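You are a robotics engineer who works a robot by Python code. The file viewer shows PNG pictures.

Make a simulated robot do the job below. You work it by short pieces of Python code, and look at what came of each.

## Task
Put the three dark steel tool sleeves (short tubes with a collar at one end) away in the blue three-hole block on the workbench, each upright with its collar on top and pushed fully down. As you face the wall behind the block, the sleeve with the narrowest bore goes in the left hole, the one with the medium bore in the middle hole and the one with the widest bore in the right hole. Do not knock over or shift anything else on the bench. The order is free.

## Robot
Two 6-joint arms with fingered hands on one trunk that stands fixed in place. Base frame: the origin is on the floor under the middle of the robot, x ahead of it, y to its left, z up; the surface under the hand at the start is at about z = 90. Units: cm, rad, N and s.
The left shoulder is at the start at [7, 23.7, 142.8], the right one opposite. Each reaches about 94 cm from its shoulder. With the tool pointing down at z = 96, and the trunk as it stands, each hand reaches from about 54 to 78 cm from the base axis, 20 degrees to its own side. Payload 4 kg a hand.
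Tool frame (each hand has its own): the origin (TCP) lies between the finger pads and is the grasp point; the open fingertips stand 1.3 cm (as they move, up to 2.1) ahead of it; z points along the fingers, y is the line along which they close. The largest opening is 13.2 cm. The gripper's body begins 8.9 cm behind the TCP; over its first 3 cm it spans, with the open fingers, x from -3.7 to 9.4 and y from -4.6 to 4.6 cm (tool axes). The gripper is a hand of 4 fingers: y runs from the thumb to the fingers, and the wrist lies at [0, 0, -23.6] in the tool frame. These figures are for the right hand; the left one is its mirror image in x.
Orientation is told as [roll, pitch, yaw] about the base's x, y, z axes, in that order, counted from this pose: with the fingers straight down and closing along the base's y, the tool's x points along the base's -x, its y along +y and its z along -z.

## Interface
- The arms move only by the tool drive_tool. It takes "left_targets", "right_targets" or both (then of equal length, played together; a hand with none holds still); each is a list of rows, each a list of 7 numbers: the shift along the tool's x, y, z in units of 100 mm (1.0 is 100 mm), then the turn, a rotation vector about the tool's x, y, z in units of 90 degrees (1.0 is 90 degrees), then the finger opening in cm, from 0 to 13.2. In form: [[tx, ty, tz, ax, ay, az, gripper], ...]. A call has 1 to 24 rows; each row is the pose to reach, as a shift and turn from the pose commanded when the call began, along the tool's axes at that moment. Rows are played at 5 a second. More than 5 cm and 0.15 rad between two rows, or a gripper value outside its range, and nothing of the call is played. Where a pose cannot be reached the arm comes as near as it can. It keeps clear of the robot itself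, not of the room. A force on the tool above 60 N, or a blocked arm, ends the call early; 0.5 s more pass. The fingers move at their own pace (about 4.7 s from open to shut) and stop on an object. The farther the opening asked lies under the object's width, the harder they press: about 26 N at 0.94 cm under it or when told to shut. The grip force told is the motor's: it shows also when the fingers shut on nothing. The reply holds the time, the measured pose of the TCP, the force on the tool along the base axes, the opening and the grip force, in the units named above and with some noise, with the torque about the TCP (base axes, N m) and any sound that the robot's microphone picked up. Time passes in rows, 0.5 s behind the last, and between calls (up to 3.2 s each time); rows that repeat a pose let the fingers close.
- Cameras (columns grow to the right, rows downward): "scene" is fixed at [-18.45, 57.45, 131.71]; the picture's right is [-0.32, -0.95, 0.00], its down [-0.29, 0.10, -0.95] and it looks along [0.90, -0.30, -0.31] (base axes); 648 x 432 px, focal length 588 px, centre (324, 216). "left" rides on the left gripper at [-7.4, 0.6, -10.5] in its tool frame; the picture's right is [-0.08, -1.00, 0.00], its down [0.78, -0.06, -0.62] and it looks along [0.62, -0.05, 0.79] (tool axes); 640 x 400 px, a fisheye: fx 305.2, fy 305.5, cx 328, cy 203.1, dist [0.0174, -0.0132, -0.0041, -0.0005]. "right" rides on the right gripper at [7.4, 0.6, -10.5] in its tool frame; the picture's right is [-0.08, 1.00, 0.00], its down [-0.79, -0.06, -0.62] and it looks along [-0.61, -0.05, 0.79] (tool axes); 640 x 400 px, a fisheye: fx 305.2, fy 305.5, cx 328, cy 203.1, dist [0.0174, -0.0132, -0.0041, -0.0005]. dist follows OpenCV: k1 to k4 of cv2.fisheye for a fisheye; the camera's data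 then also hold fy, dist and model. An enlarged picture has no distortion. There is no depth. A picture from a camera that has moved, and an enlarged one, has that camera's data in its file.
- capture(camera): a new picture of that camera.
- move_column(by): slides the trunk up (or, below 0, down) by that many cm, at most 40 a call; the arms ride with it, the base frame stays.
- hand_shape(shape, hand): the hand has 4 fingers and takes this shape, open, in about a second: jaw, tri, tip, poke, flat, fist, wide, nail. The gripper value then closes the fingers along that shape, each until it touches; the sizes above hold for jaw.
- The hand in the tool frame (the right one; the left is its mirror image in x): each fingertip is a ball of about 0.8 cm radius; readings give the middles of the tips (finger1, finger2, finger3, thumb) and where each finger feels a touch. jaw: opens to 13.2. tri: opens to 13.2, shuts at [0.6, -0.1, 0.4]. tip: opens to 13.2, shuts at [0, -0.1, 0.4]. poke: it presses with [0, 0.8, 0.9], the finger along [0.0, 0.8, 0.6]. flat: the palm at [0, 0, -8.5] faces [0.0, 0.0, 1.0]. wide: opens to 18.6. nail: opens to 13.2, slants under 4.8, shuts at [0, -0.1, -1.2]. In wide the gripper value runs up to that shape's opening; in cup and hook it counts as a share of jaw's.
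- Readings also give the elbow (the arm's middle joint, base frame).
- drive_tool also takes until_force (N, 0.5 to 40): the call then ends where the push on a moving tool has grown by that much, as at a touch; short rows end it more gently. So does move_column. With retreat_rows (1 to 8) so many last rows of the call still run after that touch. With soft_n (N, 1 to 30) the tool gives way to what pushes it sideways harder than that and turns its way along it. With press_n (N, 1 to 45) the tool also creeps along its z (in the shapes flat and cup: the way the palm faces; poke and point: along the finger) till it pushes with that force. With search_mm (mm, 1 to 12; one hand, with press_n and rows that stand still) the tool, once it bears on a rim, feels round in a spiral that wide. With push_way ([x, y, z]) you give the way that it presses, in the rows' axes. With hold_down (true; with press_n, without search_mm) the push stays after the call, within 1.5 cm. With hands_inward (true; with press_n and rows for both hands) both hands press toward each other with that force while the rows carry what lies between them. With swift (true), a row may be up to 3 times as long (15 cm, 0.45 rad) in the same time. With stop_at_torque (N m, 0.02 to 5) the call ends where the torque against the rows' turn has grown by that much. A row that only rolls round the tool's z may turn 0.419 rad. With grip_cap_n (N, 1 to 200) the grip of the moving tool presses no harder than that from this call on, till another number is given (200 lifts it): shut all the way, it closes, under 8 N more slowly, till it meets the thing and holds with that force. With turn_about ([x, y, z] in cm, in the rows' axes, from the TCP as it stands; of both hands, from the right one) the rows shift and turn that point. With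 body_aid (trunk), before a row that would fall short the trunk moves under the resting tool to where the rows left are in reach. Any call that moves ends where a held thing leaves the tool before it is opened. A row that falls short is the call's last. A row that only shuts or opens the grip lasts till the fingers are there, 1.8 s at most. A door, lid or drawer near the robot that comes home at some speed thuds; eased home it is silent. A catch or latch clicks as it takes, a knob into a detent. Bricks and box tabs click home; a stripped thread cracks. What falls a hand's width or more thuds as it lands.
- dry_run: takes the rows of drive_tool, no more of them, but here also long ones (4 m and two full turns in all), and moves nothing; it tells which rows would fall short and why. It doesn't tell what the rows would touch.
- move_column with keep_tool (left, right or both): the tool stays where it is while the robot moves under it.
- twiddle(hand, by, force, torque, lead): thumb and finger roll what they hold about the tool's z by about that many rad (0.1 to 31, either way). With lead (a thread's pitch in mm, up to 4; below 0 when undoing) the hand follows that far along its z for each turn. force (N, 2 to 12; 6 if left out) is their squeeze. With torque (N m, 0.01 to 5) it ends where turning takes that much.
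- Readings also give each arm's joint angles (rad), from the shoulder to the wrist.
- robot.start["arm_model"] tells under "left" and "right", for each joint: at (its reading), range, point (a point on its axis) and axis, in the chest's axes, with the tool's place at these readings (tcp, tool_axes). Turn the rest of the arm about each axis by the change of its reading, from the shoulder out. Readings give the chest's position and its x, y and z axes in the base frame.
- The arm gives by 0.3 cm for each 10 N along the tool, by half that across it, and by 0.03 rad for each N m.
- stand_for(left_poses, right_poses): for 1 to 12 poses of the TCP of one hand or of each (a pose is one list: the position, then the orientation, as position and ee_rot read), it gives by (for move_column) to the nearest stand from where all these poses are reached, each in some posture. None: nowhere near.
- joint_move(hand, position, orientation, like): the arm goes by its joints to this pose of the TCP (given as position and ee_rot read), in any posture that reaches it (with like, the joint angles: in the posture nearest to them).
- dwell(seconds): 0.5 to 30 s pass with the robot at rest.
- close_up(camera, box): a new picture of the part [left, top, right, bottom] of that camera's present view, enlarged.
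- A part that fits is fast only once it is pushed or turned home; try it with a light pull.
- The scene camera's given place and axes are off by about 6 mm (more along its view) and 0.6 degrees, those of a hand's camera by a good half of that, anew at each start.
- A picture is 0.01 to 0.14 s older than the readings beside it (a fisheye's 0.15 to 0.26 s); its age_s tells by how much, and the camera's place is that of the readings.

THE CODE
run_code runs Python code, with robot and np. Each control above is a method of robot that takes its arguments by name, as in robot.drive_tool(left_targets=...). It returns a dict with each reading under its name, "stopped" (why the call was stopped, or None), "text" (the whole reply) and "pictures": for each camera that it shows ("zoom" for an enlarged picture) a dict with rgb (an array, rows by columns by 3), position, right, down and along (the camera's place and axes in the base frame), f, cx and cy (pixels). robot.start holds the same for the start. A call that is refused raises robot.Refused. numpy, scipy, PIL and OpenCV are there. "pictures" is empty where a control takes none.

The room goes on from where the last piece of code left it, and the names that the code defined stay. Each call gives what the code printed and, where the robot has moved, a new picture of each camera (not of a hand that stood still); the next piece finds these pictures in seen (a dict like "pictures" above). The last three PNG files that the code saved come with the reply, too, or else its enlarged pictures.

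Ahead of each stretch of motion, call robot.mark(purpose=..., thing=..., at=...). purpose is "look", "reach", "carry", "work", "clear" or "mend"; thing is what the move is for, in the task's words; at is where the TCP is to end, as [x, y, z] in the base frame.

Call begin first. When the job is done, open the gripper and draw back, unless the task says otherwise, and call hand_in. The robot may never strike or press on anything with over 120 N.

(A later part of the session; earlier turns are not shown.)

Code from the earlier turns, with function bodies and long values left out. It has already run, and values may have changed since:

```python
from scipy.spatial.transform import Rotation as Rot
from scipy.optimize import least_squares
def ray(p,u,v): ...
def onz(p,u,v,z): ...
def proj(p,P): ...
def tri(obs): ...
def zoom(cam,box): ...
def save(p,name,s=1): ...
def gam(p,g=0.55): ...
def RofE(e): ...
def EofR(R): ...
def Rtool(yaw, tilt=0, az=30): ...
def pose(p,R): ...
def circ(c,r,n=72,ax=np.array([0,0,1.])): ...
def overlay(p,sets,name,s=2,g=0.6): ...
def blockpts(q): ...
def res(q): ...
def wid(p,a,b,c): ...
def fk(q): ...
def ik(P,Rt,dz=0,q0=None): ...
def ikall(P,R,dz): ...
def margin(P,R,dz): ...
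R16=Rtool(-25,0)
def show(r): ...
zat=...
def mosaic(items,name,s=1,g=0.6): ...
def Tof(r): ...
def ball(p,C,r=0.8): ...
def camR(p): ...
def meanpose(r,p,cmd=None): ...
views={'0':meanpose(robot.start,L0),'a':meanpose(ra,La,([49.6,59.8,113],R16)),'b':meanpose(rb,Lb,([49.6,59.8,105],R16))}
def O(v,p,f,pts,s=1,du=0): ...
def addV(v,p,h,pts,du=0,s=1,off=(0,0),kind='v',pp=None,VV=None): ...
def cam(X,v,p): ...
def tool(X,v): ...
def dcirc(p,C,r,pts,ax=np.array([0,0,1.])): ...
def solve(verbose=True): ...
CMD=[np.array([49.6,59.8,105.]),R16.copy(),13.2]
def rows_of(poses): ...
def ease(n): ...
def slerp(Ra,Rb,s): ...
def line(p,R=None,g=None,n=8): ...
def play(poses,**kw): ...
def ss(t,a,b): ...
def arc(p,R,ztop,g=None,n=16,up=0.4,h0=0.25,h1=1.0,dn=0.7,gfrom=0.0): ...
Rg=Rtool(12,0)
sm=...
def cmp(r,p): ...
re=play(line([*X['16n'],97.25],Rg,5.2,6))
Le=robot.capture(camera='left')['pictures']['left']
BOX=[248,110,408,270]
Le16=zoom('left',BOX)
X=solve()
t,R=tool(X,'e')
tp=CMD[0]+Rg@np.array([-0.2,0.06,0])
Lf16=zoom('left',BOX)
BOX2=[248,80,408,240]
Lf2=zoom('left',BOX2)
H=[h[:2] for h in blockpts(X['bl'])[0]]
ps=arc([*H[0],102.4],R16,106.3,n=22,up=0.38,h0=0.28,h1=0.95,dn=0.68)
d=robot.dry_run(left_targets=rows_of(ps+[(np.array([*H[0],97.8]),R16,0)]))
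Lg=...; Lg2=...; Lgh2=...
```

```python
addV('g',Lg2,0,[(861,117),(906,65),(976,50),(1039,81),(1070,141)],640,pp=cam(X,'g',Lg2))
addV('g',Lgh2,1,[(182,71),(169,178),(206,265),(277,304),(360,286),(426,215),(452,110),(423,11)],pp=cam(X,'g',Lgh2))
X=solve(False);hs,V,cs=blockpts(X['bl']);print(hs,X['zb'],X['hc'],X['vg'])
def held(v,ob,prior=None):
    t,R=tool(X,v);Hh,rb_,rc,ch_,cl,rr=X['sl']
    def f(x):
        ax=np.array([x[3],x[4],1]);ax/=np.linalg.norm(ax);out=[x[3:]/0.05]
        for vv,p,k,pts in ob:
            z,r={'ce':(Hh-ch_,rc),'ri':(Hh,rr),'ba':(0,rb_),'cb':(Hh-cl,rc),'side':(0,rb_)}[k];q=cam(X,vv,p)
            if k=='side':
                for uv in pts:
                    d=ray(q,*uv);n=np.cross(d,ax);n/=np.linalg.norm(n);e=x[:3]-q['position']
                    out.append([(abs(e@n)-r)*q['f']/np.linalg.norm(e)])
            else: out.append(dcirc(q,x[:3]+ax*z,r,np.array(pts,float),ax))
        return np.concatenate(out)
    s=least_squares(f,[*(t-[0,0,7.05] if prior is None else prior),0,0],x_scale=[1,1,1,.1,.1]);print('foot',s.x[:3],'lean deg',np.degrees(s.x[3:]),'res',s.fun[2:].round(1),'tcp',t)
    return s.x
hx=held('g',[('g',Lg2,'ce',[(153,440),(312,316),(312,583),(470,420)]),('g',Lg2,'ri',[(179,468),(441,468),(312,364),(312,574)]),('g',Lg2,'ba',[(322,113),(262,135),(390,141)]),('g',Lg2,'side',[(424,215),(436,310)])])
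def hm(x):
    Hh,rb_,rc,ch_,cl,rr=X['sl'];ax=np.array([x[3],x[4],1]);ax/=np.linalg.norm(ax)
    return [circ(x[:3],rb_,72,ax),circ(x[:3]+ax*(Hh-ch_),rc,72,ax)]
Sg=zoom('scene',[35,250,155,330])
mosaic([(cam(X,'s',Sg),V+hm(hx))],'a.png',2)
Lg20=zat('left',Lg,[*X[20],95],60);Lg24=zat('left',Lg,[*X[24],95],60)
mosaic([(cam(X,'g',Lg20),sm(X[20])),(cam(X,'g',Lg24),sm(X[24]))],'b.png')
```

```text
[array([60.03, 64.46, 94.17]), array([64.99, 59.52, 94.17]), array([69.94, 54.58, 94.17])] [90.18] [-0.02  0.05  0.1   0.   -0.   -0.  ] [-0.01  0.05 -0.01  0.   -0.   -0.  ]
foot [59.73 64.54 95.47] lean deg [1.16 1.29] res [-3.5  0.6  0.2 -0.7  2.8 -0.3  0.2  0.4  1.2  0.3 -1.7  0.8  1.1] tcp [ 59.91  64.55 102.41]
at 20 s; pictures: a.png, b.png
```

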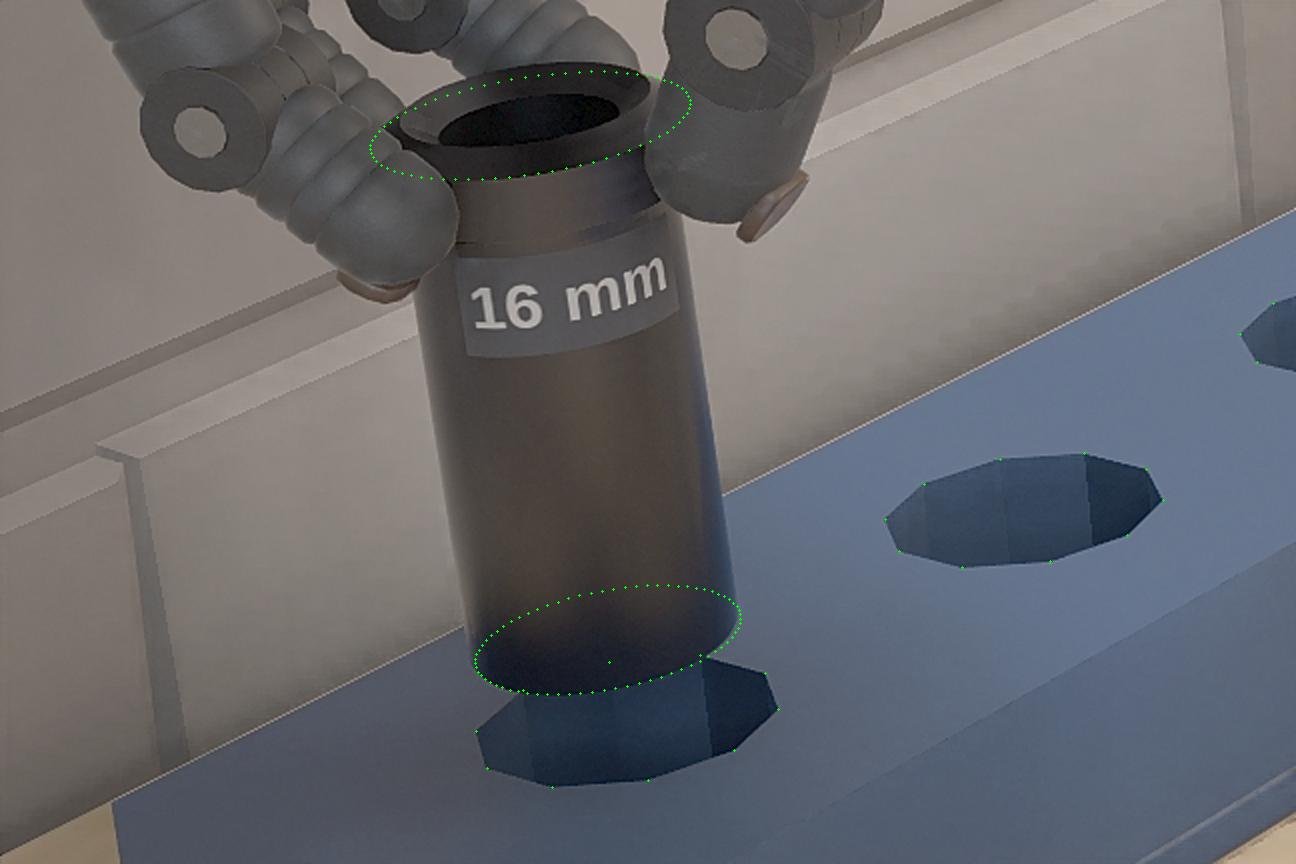

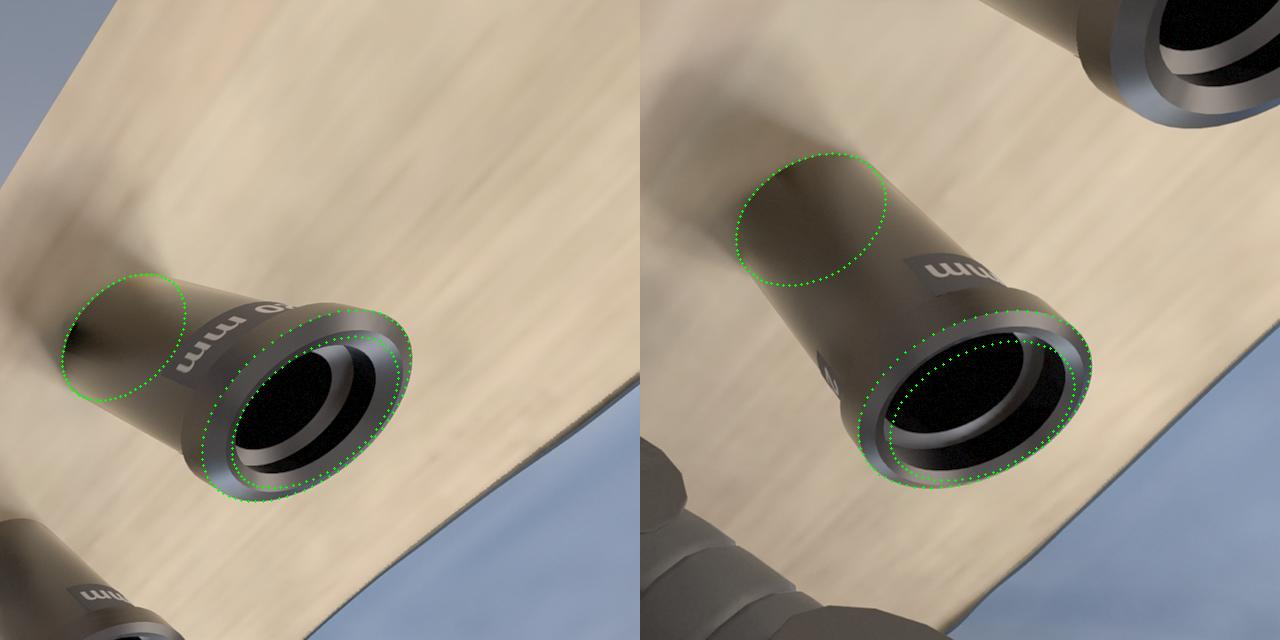

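```python
hx=held('g',[('g',Lg2,'ce',[(312,316),(312,583),(470,420)]),('g',Lg2,'ri',[(179,468),(441,468),(312,364),(312,574)]),('g',Lg2,'ba',[(322,113),(262,135),(390,141)]),('g',Lg2,'side',[(424,215),(436,310)]),
 ('s',Sg,'side',np.array([(467,630),(420,330),(737,590),(688,250)])/2),('s',Sg,'ba',np.array([(560,695),(640,681)])/2),('s',Sg,'ce',np.array([(500,179)])/2)])
def align(v,hx,h):
    t,R=tool(X,v);ax=np.array([hx[3],hx[4],1]);ax/=np.linalg.norm(ax)
    Q=Rot.from_rotvec(np.cross(ax,[0,0,1])).as_matrix();off=Q@(t-hx[:3])
    CMD[0]=t;CMD[1]=R
    return (lambda z:np.array([h[0],h[1],z])+off),Q@R
at,Rn=align('g',hx,hs[0]);ztop=X['bl'][2];zfl=ztop-X['hd'][0]
print(at(zfl),np.degrees(EofR(Rn)),zfl)
ps=line(at(ztop+0.6),Rn,0,4)+[(at(z),Rn,0) for z in np.r_[ztop+0.35,ztop+0.1,ztop-0.15,np.linspace(ztop-0.5,zfl+0.4,6),zfl+0.2,zfl,zfl-0.15,zfl-0.3]]
robot.mark(purpose='carry',thing='sleeve with the narrowest bore (16 mm) into the left hole',at=[float(x) for x in at(zfl)])
rh=play(ps,until_force=7)
Lh=robot.capture(camera='left')['pictures']['left'];views['h']=meanpose(rh,Lh);cmp(rh,Lh)
Sh=zoom('scene',[35,260,155,340]);Lh2=zoom('left',BOX2)
tgt=[*hs[0][:2],zfl,0,0]
mosaic([(cam(X,'s',Sh),V+hm(tgt))],'a.png',2);mosaic([(cam(X,'h',Lh2),V+hm(tgt))],'b.png',1)
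```

```text
foot [59.73 64.54 95.48] lean deg [1.2  1.34] res [ 0.3  0.2  0.3  1.6  0.8 -0.   0.4  1.1  0.  -1.5  1.1  1.6  1.   0.9
  0.3  0.4  0.6 -0.6  0.9] tcp [ 59.91  64.55 102.41]
[60.07 64.3  97.99] [  1.6   -0.48 -24.69] 91.06152465415587
stopped: stopped in row 10 (left hand): the force on the tool changed by as much as was asked; the commanded pose now lies on the row's line, as far along as the tool got t 22.8
   position [60.24, 64.07, 101.02]
   ee_rot [0.03, -0.01, -0.436]
   wrist_force [0.0, -0.6, -1.3]
   moment [0.02, -0.04, -0.03]
   gripper_width 2.2
   gripper_force 20.7
   fingertips [[-2.28, 0.5, 0.4], [-0.02, 2.47, 0.53], [2.33, 0.71, 0.54], [0.01, -2.44, 0.31]]
   joint angles [0.881, 0.703, 0.0, 0.806, -2.716, 1.761, -2.485]
   left_touch [[-1.82, 0.61, 0.33], [0.13, 2.02, 0.54], [1.85, 0.56, 0.44], [-0.05, -1.72, 0.35]]
   left joints allow a turn about the tool's z of [0.524, -5.411]
   stopped in row 10 (left hand) the force on the tool changed by as much as was asked; the commanded pose now lies on the row's line, as far along as the tool got
   chest [0.07, -0.03, 134.83]
read [ 60.24  64.07 101.02] [  1.72  -0.57 -24.98] pic [ 60.36  64.28 100.9 ] [  1.72  -0.71 -25.12] fk [ 60.2   64.11 101.  ] [  1.78  -0.66 -24.96]
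Traceback (most recent call last):
  File "code23", line 17, in <module>
    mosaic([(cam(X,'s',Sh),V+hm(tgt))],'a.png',2);mosaic([(cam(X,'h',Lh2),V+hm(tgt))],'b.png',1)
                             ~~^^^^^
  File "code22", line 21, in hm
    Hh,rb_,rc,ch_,cl,rr=X['sl'];ax=np.array([x[3],x[4],1]);ax/=np.linalg.norm(ax)
                                                           ^^^^^^^^^^^^^^^^^^^^^^
numpy._core._exceptions._UFuncOutputCastingError: Cannot cast ufunc 'divide' output from dtype('float64') to dtype('int64') with casting rule 'same_kind'
at 23 s; pictures: scene, left, 105_zoom.png, 106_zoom.png
```

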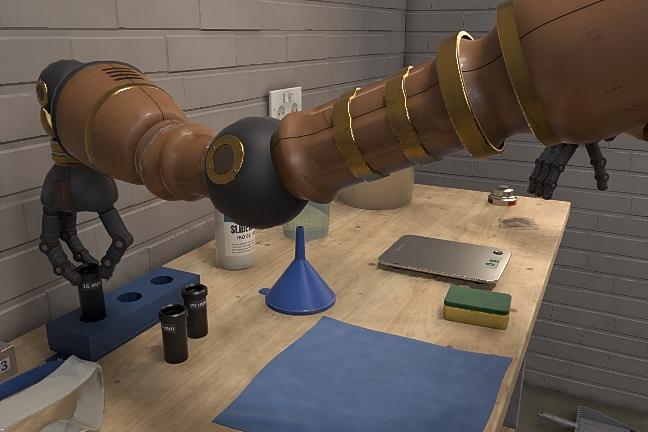

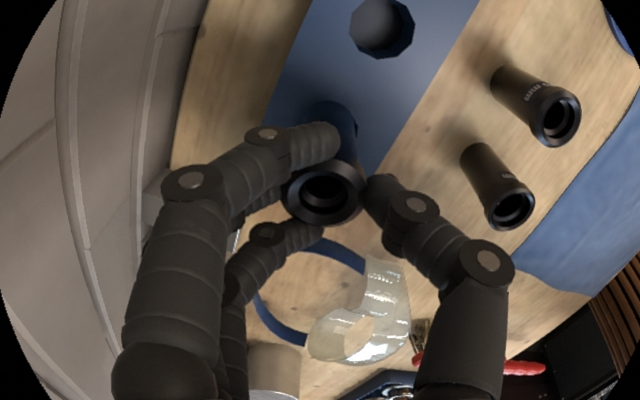

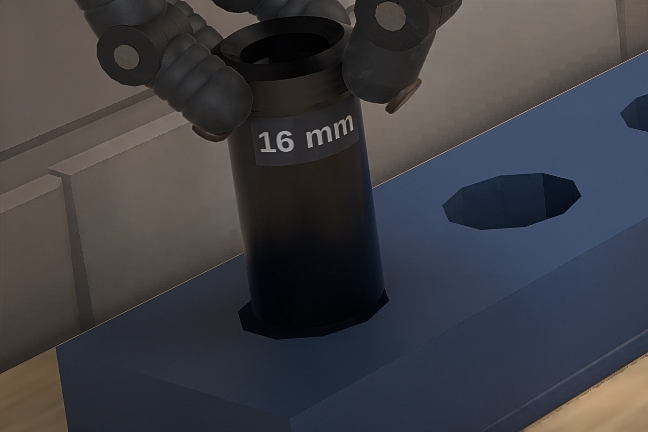

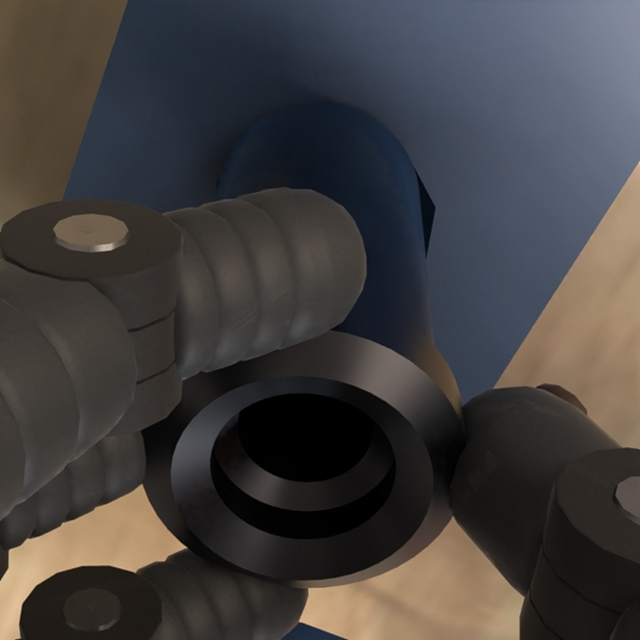

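```python
Lhh2=zat('left',Lh,[*H[1],94.2],60)
tgt=np.array([*hs[0][:2],ztop,0.,0.])
mosaic([(cam(X,'s',Sh),V)],'a.png',2,0.45);mosaic([(cam(X,'h',Lh2),V),(cam(X,'h',Lhh2),V)],'b.png',1,0.5)
```

```text
at 23 s; pictures: a.png, b.png
```

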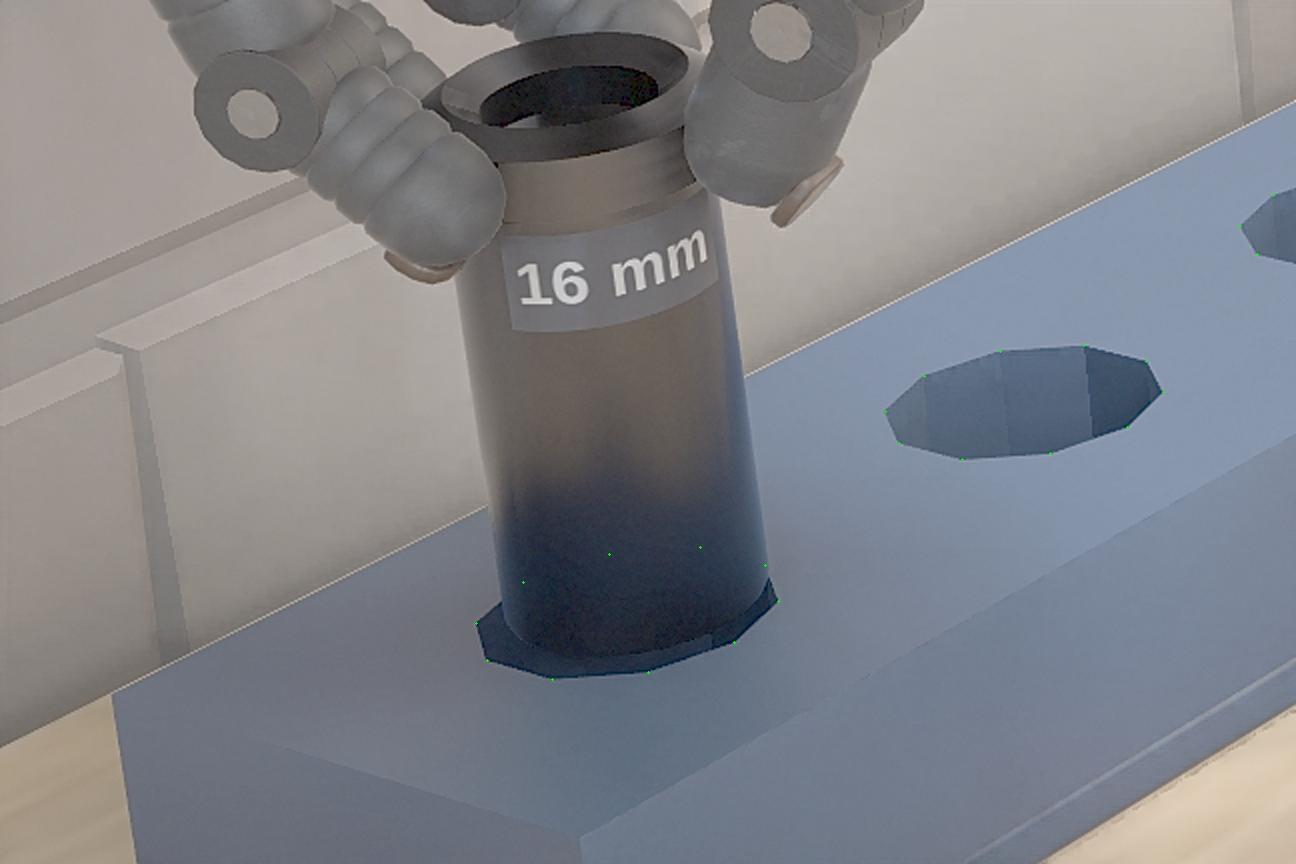

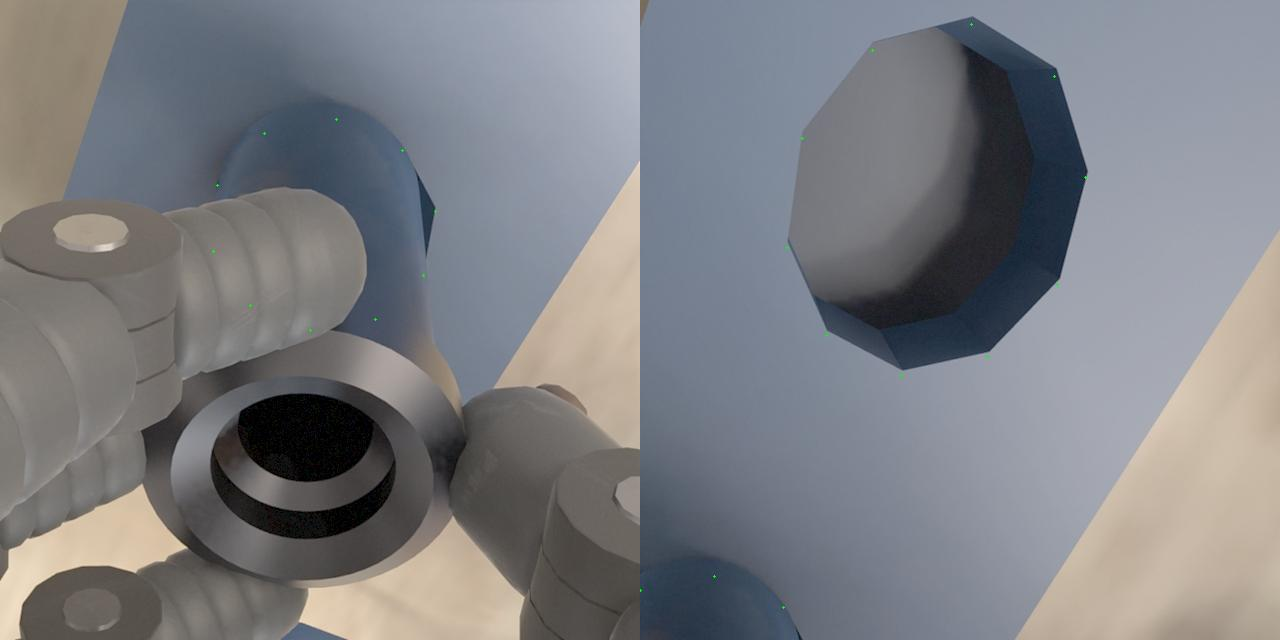

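```python
addV('h',Lhh2,1,[(873,42),(973,16),(1056,68),(1088,171),(1060,278),(990,351),(903,370),(828,329),(788,241),(803,131)],640,pp=cam(X,'h',Lhh2))
addV('h',Lh2,0,[(435,208)],pp=cam(X,'h',Lh2))
X=solve(False);hs,V,cs=blockpts(X['bl']);print(hs,X['zb'],X['hc'],X['vh'])
hx=held('h',[('h',Lh2,'ce',[(305,587),(143,470)]),('h',Lh2,'ri',[(170,478),(433,478),(302,376),(302,580)]),('h',Lh2,'ba',[(320,101),(250,127),(395,135)]),('h',Lh2,'side',[(421,205),(433,325)]),
 ('s',Sh,'side',np.array([(501,600),(460,310),(769,570),(724,230)])/2),('s',Sh,'ba',np.array([(600,659),(700,638),(530,645)])/2),('s',Sh,'ce',np.array([(540,162)])/2),('s',Sh,'ri',np.array([(590,32),(441,98),(688,62),(540,128)])/2)])
print(hs[0]-hx[:3])
```

```text
[array([60.05, 64.44, 94.17]), array([65.  , 59.5 , 94.17]), array([69.96, 54.55, 94.17])] [90.18] [-0.01  0.04  0.1   0.   -0.    0.  ] [-0.04  0.02 -0.02  0.    0.    0.  ]
foot [60.52 64.32 94.16] lean deg [-2.22  0.83] res [-0.2 -2.5  1.9 -1.  -0.6  0.4  0.3  0.7 -0.3  0.8  1.   1.7  0.2  0.
  0.8  1.2  0.6  0.1 -0.9  0.5 -0.6  0.2 -0.6] tcp [ 60.26  64.19 100.94]
[-0.47  0.13  0.01]
at 23 s; pictures: none, as the robot has not moved
```

```python
at,Rn=align('h',hx,hs[0]);ztop=X['bl'][2]
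print(at(ztop+0.3),np.degrees(EofR(Rn)))
robot.mark(purpose='mend',thing='16 mm sleeve caught on the rim of the left hole',at=[float(x) for x in at(ztop+0.3)])
ps=arc(at(ztop+0.3),Rn,at(ztop+0.35)[2],n=5,up=0.4,h0=0.2,h1=1.0,dn=0.6)
ri=play(ps)
def look(v,r,cmd=False):
    p=robot.capture(camera='left')['pictures']['left'];views[v]=meanpose(r,p);cmp(r,p);return p
Li=look('i',ri);Si=zoom('scene',[35,260,155,340]);Li2=zoom('left',BOX2);Lih2=zat('left',Li,[*H[1],94.2],60)
mosaic([(cam(X,'s',Si),V)],'a.png',2,0.45);mosaic([(cam(X,'i',Li2),V),(cam(X,'i',Lih2),V)],'b.png',1,0.5)
```

```text
[ 60.05  64.22 101.25] [  1.53   1.73 -25.05]
stopped: None t 24.0
   position [60.01, 64.34, 101.32]
   ee_rot [0.022, 0.027, -0.434]
   wrist_force [-0.8, -0.4, -3.5]
   moment [0.0, -0.02, 0.02]
   gripper_width 2.15
   gripper_force 19.6
   fingertips [[-2.28, 0.5, 0.4], [-0.02, 2.47, 0.53], [2.33, 0.71, 0.54], [0.01, -2.44, 0.31]]
   joint angles [0.913, 0.691, 0.0, 0.775, -2.766, 1.785, -2.499]
   left_touch [[-1.68, 0.61, 0.42], [0.07, 2.01, 0.48], [1.81, 0.48, 0.28], [-0.08, -1.68, 0.33]]
   left joints allow a turn about the tool's z of [0.349, -5.411]
   chest [0.09, 0.02, 134.84]
read [ 60.01  64.34 101.32] [  1.26   1.55 -24.87] pic [ 60.01  64.37 101.32] [  1.3    1.5  -24.94] fk [ 59.96  64.23 101.4 ] [  1.36   1.43 -24.94]
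at 24 s; pictures: scene, left, a.png, b.png
```

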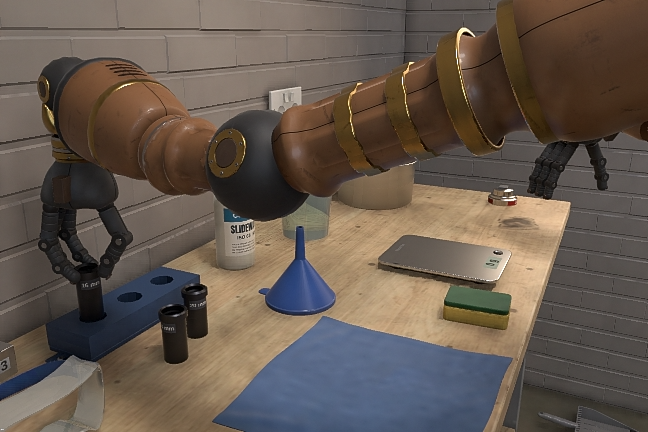

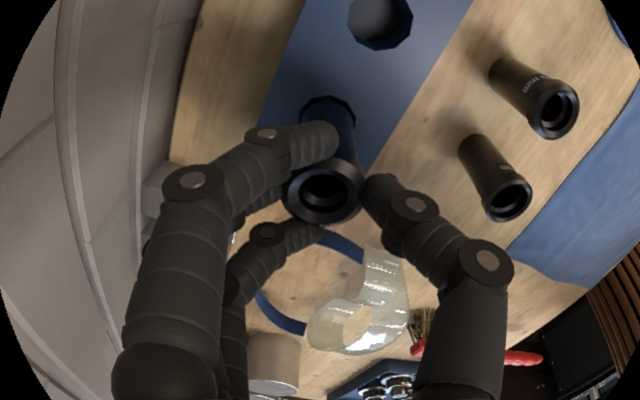

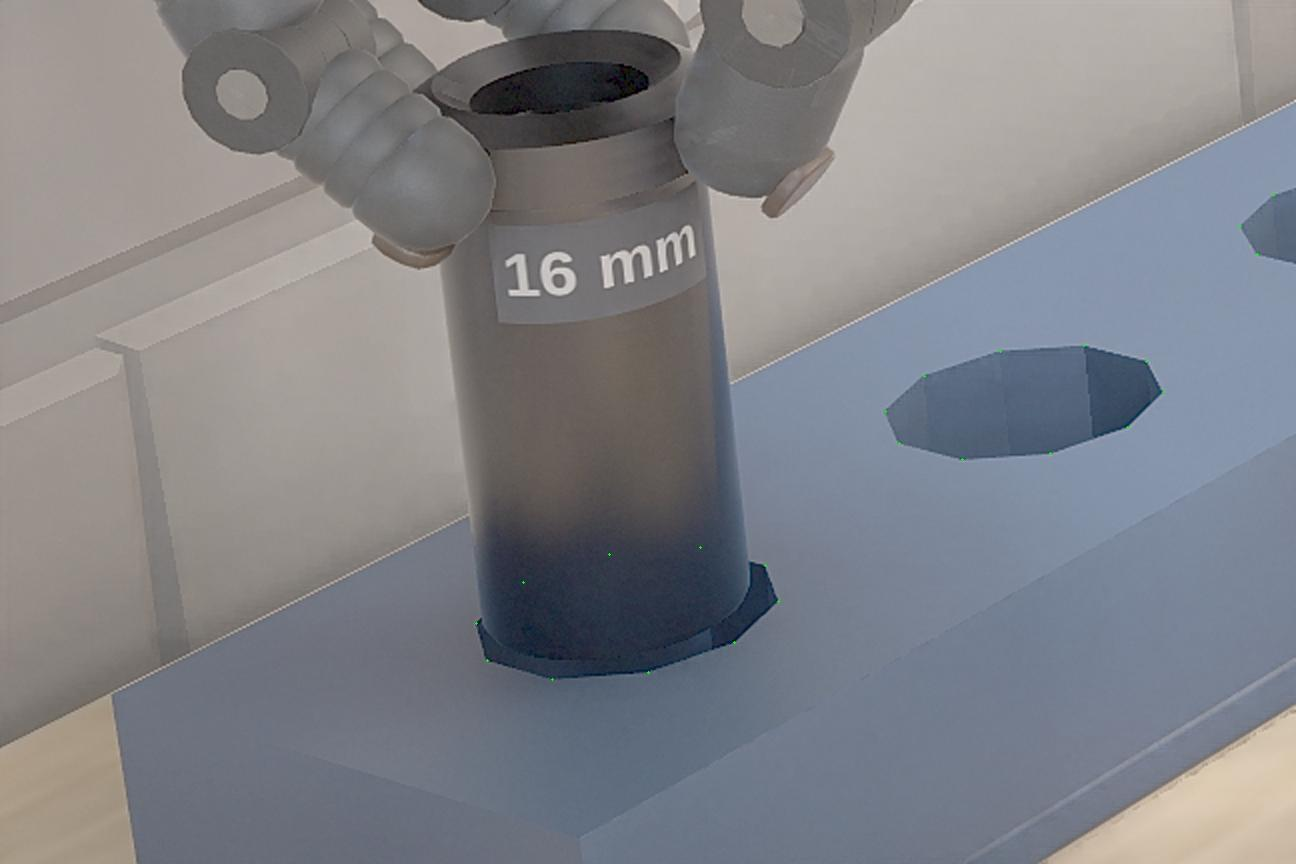

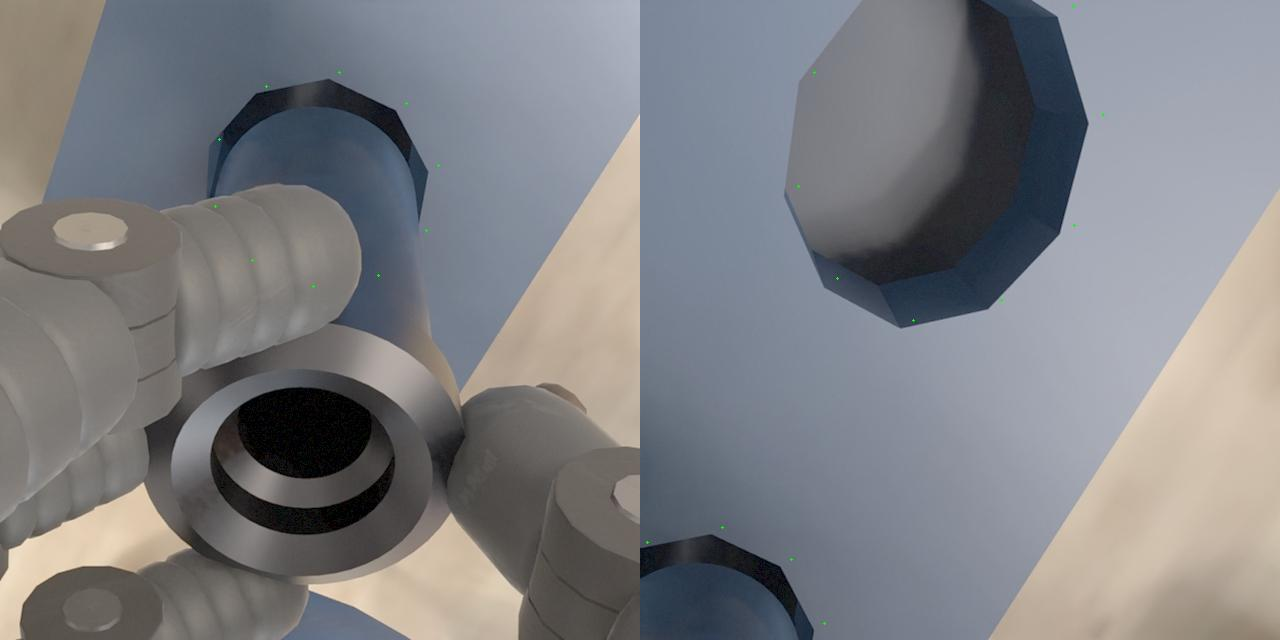

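```python
addV('i',Lih2,1,[(1058,17),(1089,124),(1060,234),(988,309),(901,328),(824,286),(784,193),(799,82)],640,pp=cam(X,'i',Lih2))
addV('i',Li2,0,[(256,94),(329,79),(396,111),(428,173),(209,146)],pp=cam(X,'i',Li2))
X=solve(False);hs,V,cs=blockpts(X['bl']);print(hs,X['zb'],X['hc'],X['vi'])
hx=held('i',[('i',Li2,'ce',[(305,583),(144,465)]),('i',Li2,'ri',[(170,472),(432,472),(302,369),(302,575)]),('i',Li2,'ba',[(318,107),(250,131),(390,135)]),('i',Li2,'side',[(418,205),(430,325)]),
 ('s',Si,'side',np.array([(481,610),(443,290),(749,565),(712,220)])/2),('s',Si,'ba',np.array([(580,660),(690,636),(510,648)])/2),('s',Si,'ce',np.array([(530,147)])/2),('s',Si,'ri',np.array([(590,30),(432,88),(681,55),(520,114)])/2)])
print(hs[0]-hx[:3])
```

```text
[array([60.05, 64.46, 94.21]), array([65.01, 59.52, 94.21]), array([69.98, 54.58, 94.21])] [90.21] [-0.03  0.04  0.07  0.   -0.   -0.  ] [ 0.02 -0.15 -0.04 -0.   -0.   -0.  ]
foot [59.93 64.47 94.39] lean deg [ 0.68 -0.2 ] res [-0.2 -3.6  1.6  0.8  0.3  0.1 -0.1  0.3  2.4  2.   1.3  3.8  2.8 -2.3
 -1.4  0.3 -1.7  0.6 -1.2  0.2  2.1 -2.  -0.9] tcp [ 60.03  64.21 101.27]
[ 0.12 -0.01 -0.19]
at 24 s; pictures: none, as the robot has not moved
```

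```python
ztop=X['bl'][2];zfl=ztop-X['hd'][0]
def descend(dxy,zfoot,R=None,F=5):
    p0=CMD[0].copy();R=CMD[1] if R is None else R
    zs=np.r_[np.arange(zfoot-0.05,ztop-0.35,-0.17),np.linspace(ztop-0.6,zfl+0.5,6),zfl+0.25,zfl+0.08,zfl-0.08,zfl-0.22,zfl-0.35]
    return play([(p0+[dxy[0],dxy[1],z-zfoot],R,0) for z in zs],until_force=F)
robot.mark(purpose='work',thing='push the 16 mm sleeve down into the left hole',at=[60.08,64.2,98.0])
rj=descend([0.05,-0.06],hx[2])
Lj=look('j',rj);Sj=zoom('scene',[35,260,155,340]);Lj2=zoom('left',BOX2)
tgt=np.array([*hs[0][:2],zfl,0.,0.])
mosaic([(cam(X,'s',Sj),V+hm(tgt))],'a.png',2,0.45);mosaic([(cam(X,'j',Lj2),V+hm(tgt))],'b.png',1,0.5)
```

```text
stopped: None t 27.5
   position [59.82, 64.21, 97.92]
   ee_rot [0.023, 0.026, -0.437]
   wrist_force [-0.4, 0.1, 0.8]
   moment [-0.07, -0.01, -0.01]
   gripper_width 2.11
   gripper_force 19.7
   fingertips [[-2.3, 0.48, 0.51], [-0.02, 2.47, 0.53], [2.33, 0.71, 0.54], [0.01, -2.44, 0.31]]
   joint angles [0.887, 0.674, 0.0, 0.719, -2.768, 1.707, -2.505]
   left_touch [[-1.85, 0.63, 0.43], [0.05, 2.01, 0.42], [1.8, 0.51, 0.49], [0.0, -1.64, 0.3]]
   left joints allow a turn about the tool's z of [0.349, -5.411]
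   chest [0.01, -0.01, 134.85]
read [59.82 64.21 97.92] [  1.32   1.49 -25.04] pic [59.95 64.22 97.77] [  1.45   1.41 -25.02] fk [59.85 64.12 97.91] [  1.37   1.51 -24.92]
at 28 s; pictures: scene, left, a.png, b.png
```

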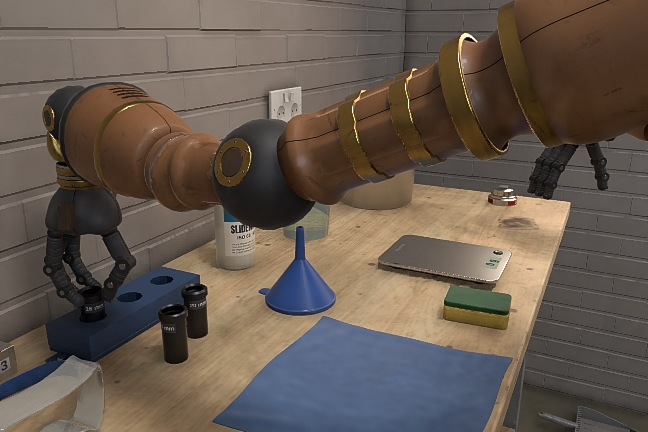

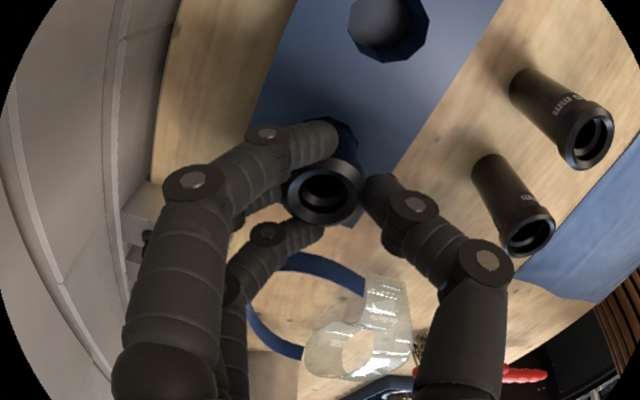

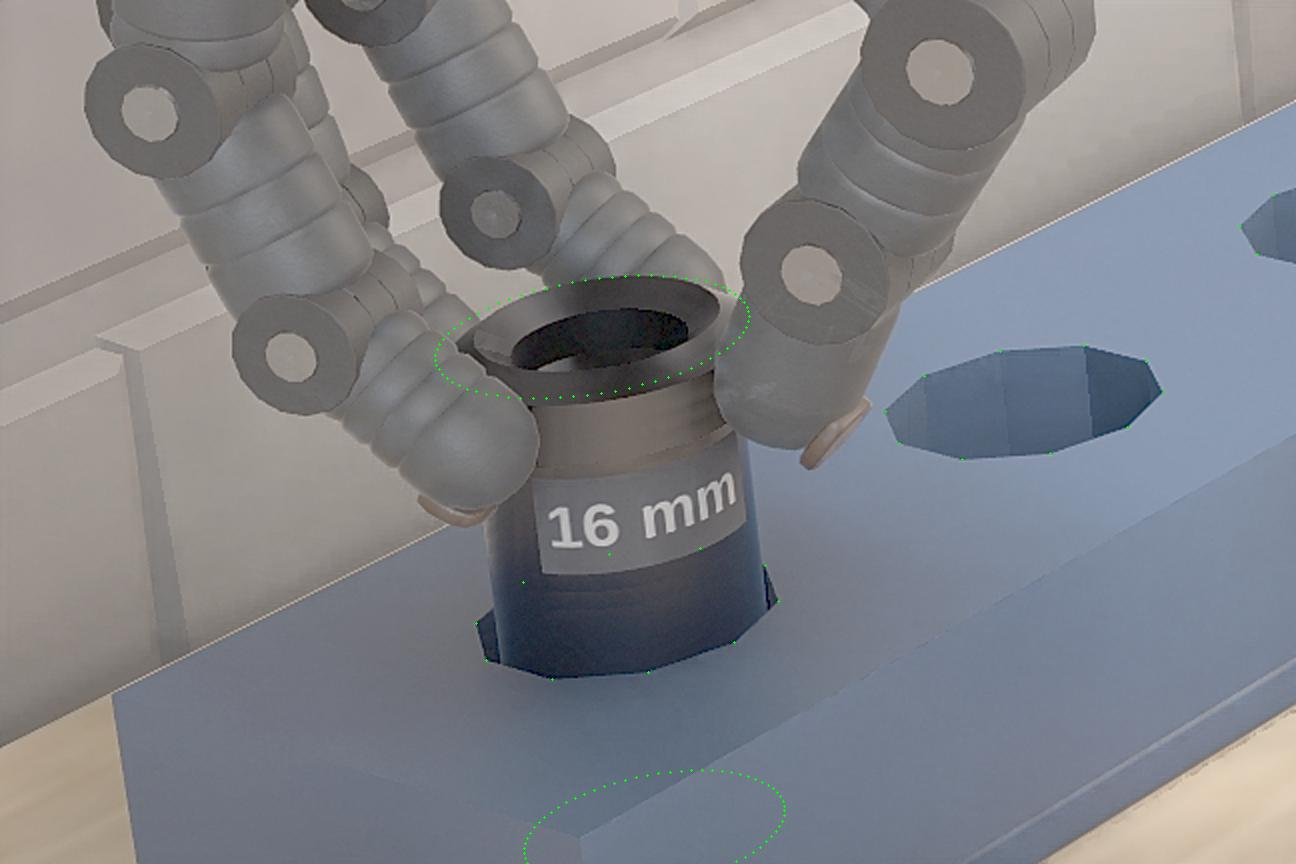

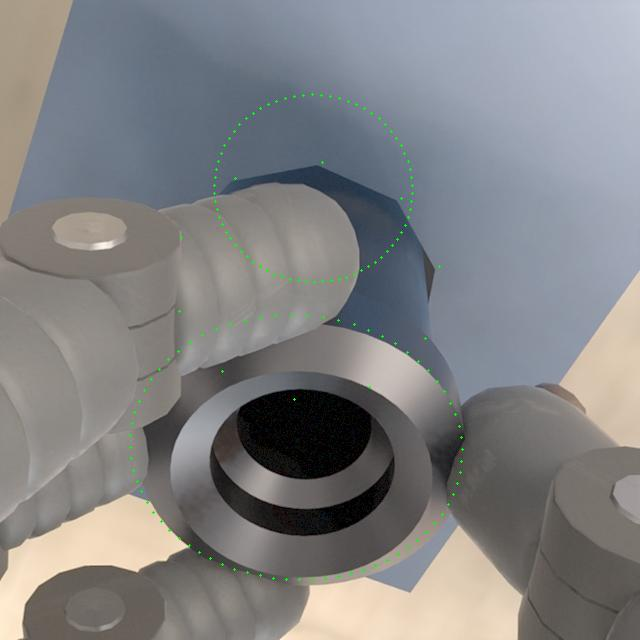

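```python
p0=CMD[0].copy()
rk=play([(p0+[0,0,-d],CMD[1],0) for d in (0.12,0.24)],until_force=8)
if rk['left_wrist_force'][2]>2.5 or rk['stopped']:
    robot.mark(purpose='clear',thing='16 mm sleeve in the left hole',at=[float(x) for x in p0+[0,0,0.2]])
    p1=p0+[0,0,0.2]
    rk2=play([(p1,CMD[1],0),(p1,CMD[1],5.2),(p1,CMD[1],5.2)])
Sk=zoom('scene',[35,260,155,340]);mosaic([(cam(X,'s',Sk),V+hm(tgt))],'a.png',2,0.45)
```

```text
stopped: None t 28.1
   position [59.83, 64.22, 97.88]
   ee_rot [0.023, 0.026, -0.437]
   wrist_force [-1.4, -0.8, 4.6]
   moment [-0.03, -0.01, -0.01]
   gripper_width 2.11
   gripper_force 20.1
   fingertips [[-2.22, 0.51, 0.4], [-0.03, 2.47, 0.39], [2.33, 0.71, 0.54], [0.01, -2.44, 0.31]]
   joint angles [0.89, 0.672, 0.0, 0.712, -2.77, 1.702, -2.508]
   left_touch [[-1.89, 0.61, 0.39], [0.1, 1.94, 0.4], [1.76, 0.51, 0.51], [-0.08, -1.7, 0.25]]
   left joints allow a turn about the tool's z of [0.349, -5.411]
   chest [-0.06, -0.02, 134.82]
stopped: None t 29.8
   position [59.99, 64.16, 97.92]
   ee_rot [0.023, 0.026, -0.437]
   wrist_force [-0.3, -0.3, -0.4]
   moment [-0.01, 0.01, -0.01]
   gripper_width 5.35
   gripper_force 0.0
   fingertips [[-2.32, 3.51, 0.5], [-0.03, 3.46, 0.46], [2.28, 3.58, 0.5], [-0.02, -3.64, 0.34]]
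   joint angles [0.89, 0.674, 0.0, 0.717, -2.77, 1.707, -2.506]
   left_mean force [0.04, 0.45, -0.19]
   right_mean force [0.14, 0.32, -0.05]
   left joints allow a turn about the tool's z of [0.349, -5.411]
   chest [0.02, -0.02, 134.85]
at 30 s; pictures: scene, left, a.png
```

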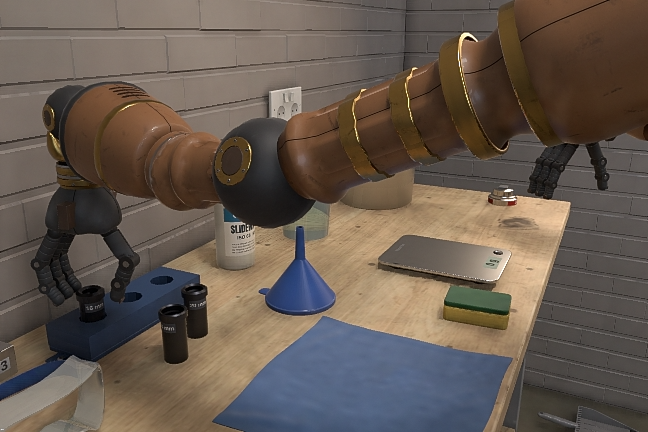

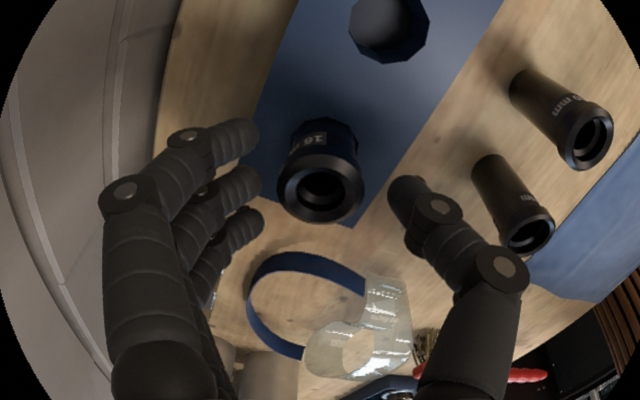

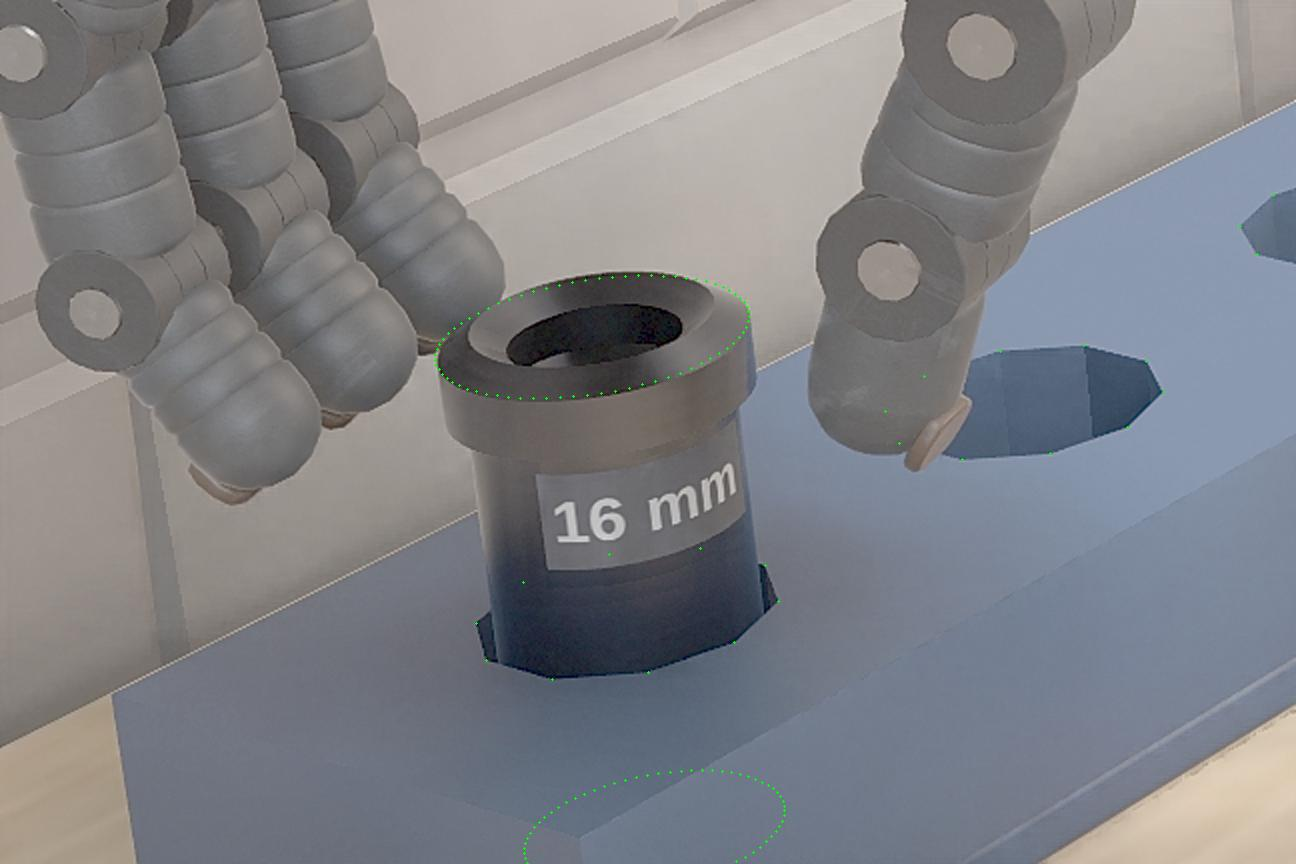

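```python
Lk=look('k',rk2)
CMD[0]=CMD[0]+[-0.08,0,0.06];CMD[1]=RofE(np.radians([1.33,1.49,-25.0]))
R20=Rtool(-25,4.5,-15)
for P in ([*X[20],97.2],[*X[20],102.3],[*hs[1][:2],102.3],[*hs[1][:2],97.7]): print(margin(P,R20,-8))
def grasp_tcp(c,R): return np.array([*c,X['zb'][0]+X['sl'][0]-0.68])-R@np.array([0,0.02,0.45])
g20=grasp_tcp(X[20],R20)
ps=arc(g20+[0,0,2.8],R20,101.6,n=15,up=0.38,h0=0.25)
d=robot.dry_run(left_targets=rows_of(ps+[(g20,R20,5.2),(g20+[0,0,5.2],R20,5.2),(np.array([*hs[1][:2],102.3]),R20,5.2),(np.array([*hs[1][:2],97.7]),R20,5.2)]));print(d['text'])
if d['text'].startswith('every row'):
    robot.mark(purpose='reach',thing='sleeve with the medium bore (20 mm)',at=[float(x) for x in g20])
    rl=play(ps);Ll=look('l',rl);print(CMD[0],np.degrees(EofR(CMD[1])))
    Ll2=zoom('left',[248,65,408,225]);Ll24=zat('left',Ll,[*X[24],95],60)
    mosaic([(cam(X,'l',Ll2),sm(X[20])[:2]),(cam(X,'l',Ll24),sm(X[24])[:2])],'a.png')
```

```text
read [59.99 64.16 97.92] [  1.32   1.49 -25.04] pic [60.02 64.22 97.85] [  1.39   1.58 -24.98] fk [59.89 64.16 98.  ] [  1.42   1.52 -24.91]
(np.float64(0.15942786346213958), array([ 0.52,  0.64,  0.  ,  1.36, -2.52,  1.85, -2.13]))
(np.float64(0.0541509473667902), array([ 0.58,  0.67,  0.  ,  1.42, -2.49,  1.95, -2.1 ]))
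(np.float64(0.11005780006122096), array([ 0.98,  0.61,  0.  ,  0.75, -2.75,  1.74, -2.45]))
(np.float64(0.10566640033482719), array([ 0.95,  0.6 ,  0.  ,  0.66, -2.75,  1.63, -2.46]))
every row is in reach
left fingertips at the last pose, as now bent (base frame): [[68.6, 61.7, 97.3], [66.5, 62.7, 97.1], [64.5, 63.6, 97.0], [63.5, 56.2, 97.2]]
stopped: None t 33.3
   position [58.46, 50.77, 100.01]
   ee_rot [0.016, -0.067, -0.434]
   wrist_force [1.0, 0.1, 0.9]
   moment [-0.03, 0.0, -0.04]
   gripper_width 5.28
   gripper_force 0.1
   fingertips [[-2.32, 3.51, 0.5], [0.03, 3.34, 0.57], [2.36, 3.45, 0.53], [-0.02, -3.64, 0.34]]
   joint angles [0.559, 0.653, 0.0, 1.386, -2.522, 1.913, -2.119]
   left joints allow a turn about the tool's z of [0.873, -5.061]
   chest [0.02, -0.02, 134.85]
read [ 58.46  50.77 100.01] [  0.92  -3.84 -24.87] pic [58.43 50.83 99.92] [  0.94  -3.95 -24.98] fk [ 58.25  50.77 100.03] [  0.93  -3.91 -24.95]
[ 58.22  50.75 100.03] [  0.78  -4.43 -25.03]
at 33 s; pictures: scene, left, a.png
```

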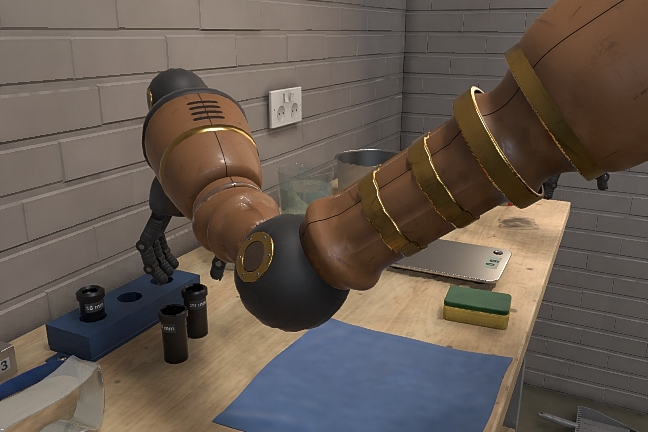

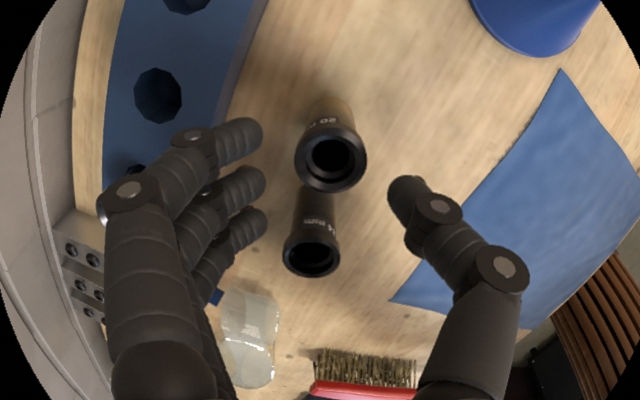

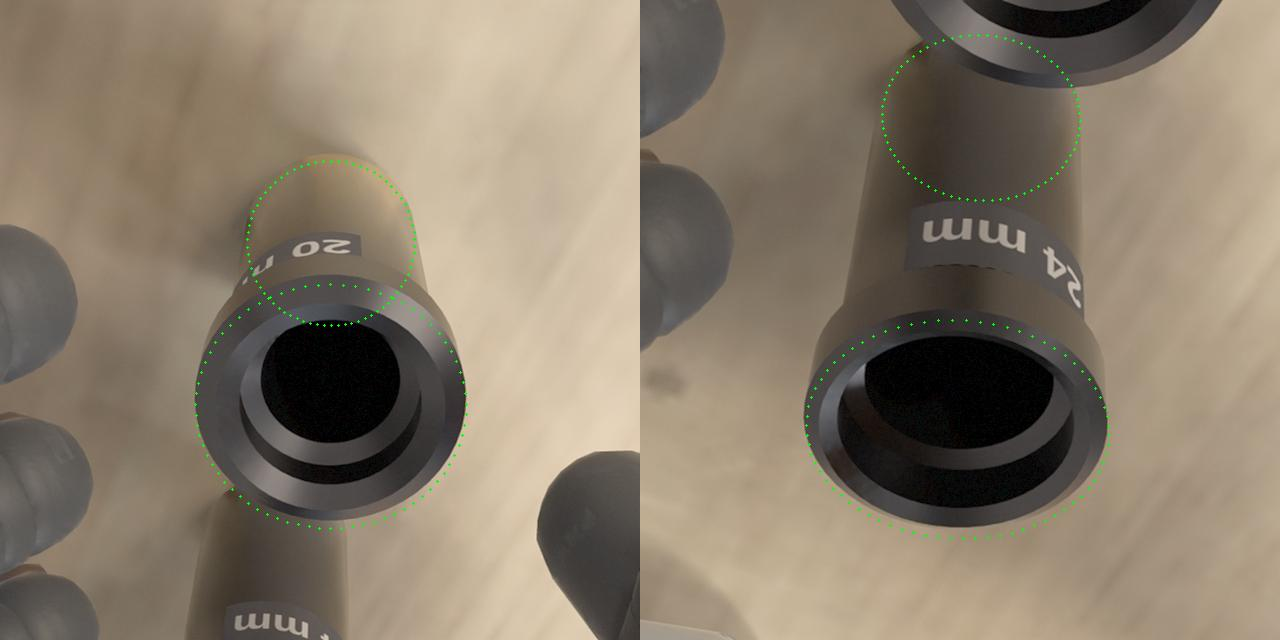

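```python
O('l',Ll2,('ce',20),[(195,395),(466,395),(330,274),(330,520)]);O('l',Ll2,('ba',20),[(332,154)]);O('l',Ll24,('ce',24),[(804,415),(1107,420),(955,310)],1,640)
Llh3=zat('left',Ll,[*hs[2][:2],94.2],50);Llh2=zat('left',Ll,[*hs[1][:2],94.2],45)
X=solve(False);hs,V,cs=blockpts(X['bl']);print(hs,X['zb'],X[20],X[24],tool(X,'l')[0])
g20=grasp_tcp(X[20],R20)
rm=play(line(g20,R20,5.2,5));Lm=look('m',rm);Lm2=zoom('left',BOX2)
mosaic([(cam(X,'m',Lm2),sm(X[20])[:2]),(Lf2,[])],'a.png');mosaic([(cam(X,'l',Llh2),V),(cam(X,'l',Llh3),V)],'b.png')
```

```text
[array([60.03, 64.46, 94.2 ]), array([65.01, 59.52, 94.2 ]), array([69.99, 54.58, 94.2 ])] [90.19] [58.26 50.73] [52.35 54.18] [ 58.37  50.81 100.  ]
stopped: None t 34.5
   position [58.31, 50.72, 97.15]
   ee_rot [0.016, -0.066, -0.436]
   wrist_force [0.5, 1.1, -0.5]
   moment [0.03, -0.04, 0.0]
   gripper_width 5.28
   gripper_force 0.1
   fingertips [[-2.32, 3.51, 0.5], [0.03, 3.34, 0.57], [2.36, 3.45, 0.53], [-0.02, -3.64, 0.34]]
   joint angles [0.527, 0.635, 0.0, 1.356, -2.539, 1.857, -2.133]
   left joints allow a turn about the tool's z of [0.873, -5.061]
   chest [0.02, -0.01, 134.85]
read [58.31 50.72 97.15] [  0.92  -3.78 -24.98] pic [58.33 50.8  97.13] [  0.86  -3.91 -24.95] fk [58.2  50.68 97.18] [  0.8   -3.83 -24.96]
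at 34 s; pictures: scene, left, a.png, b.png
```

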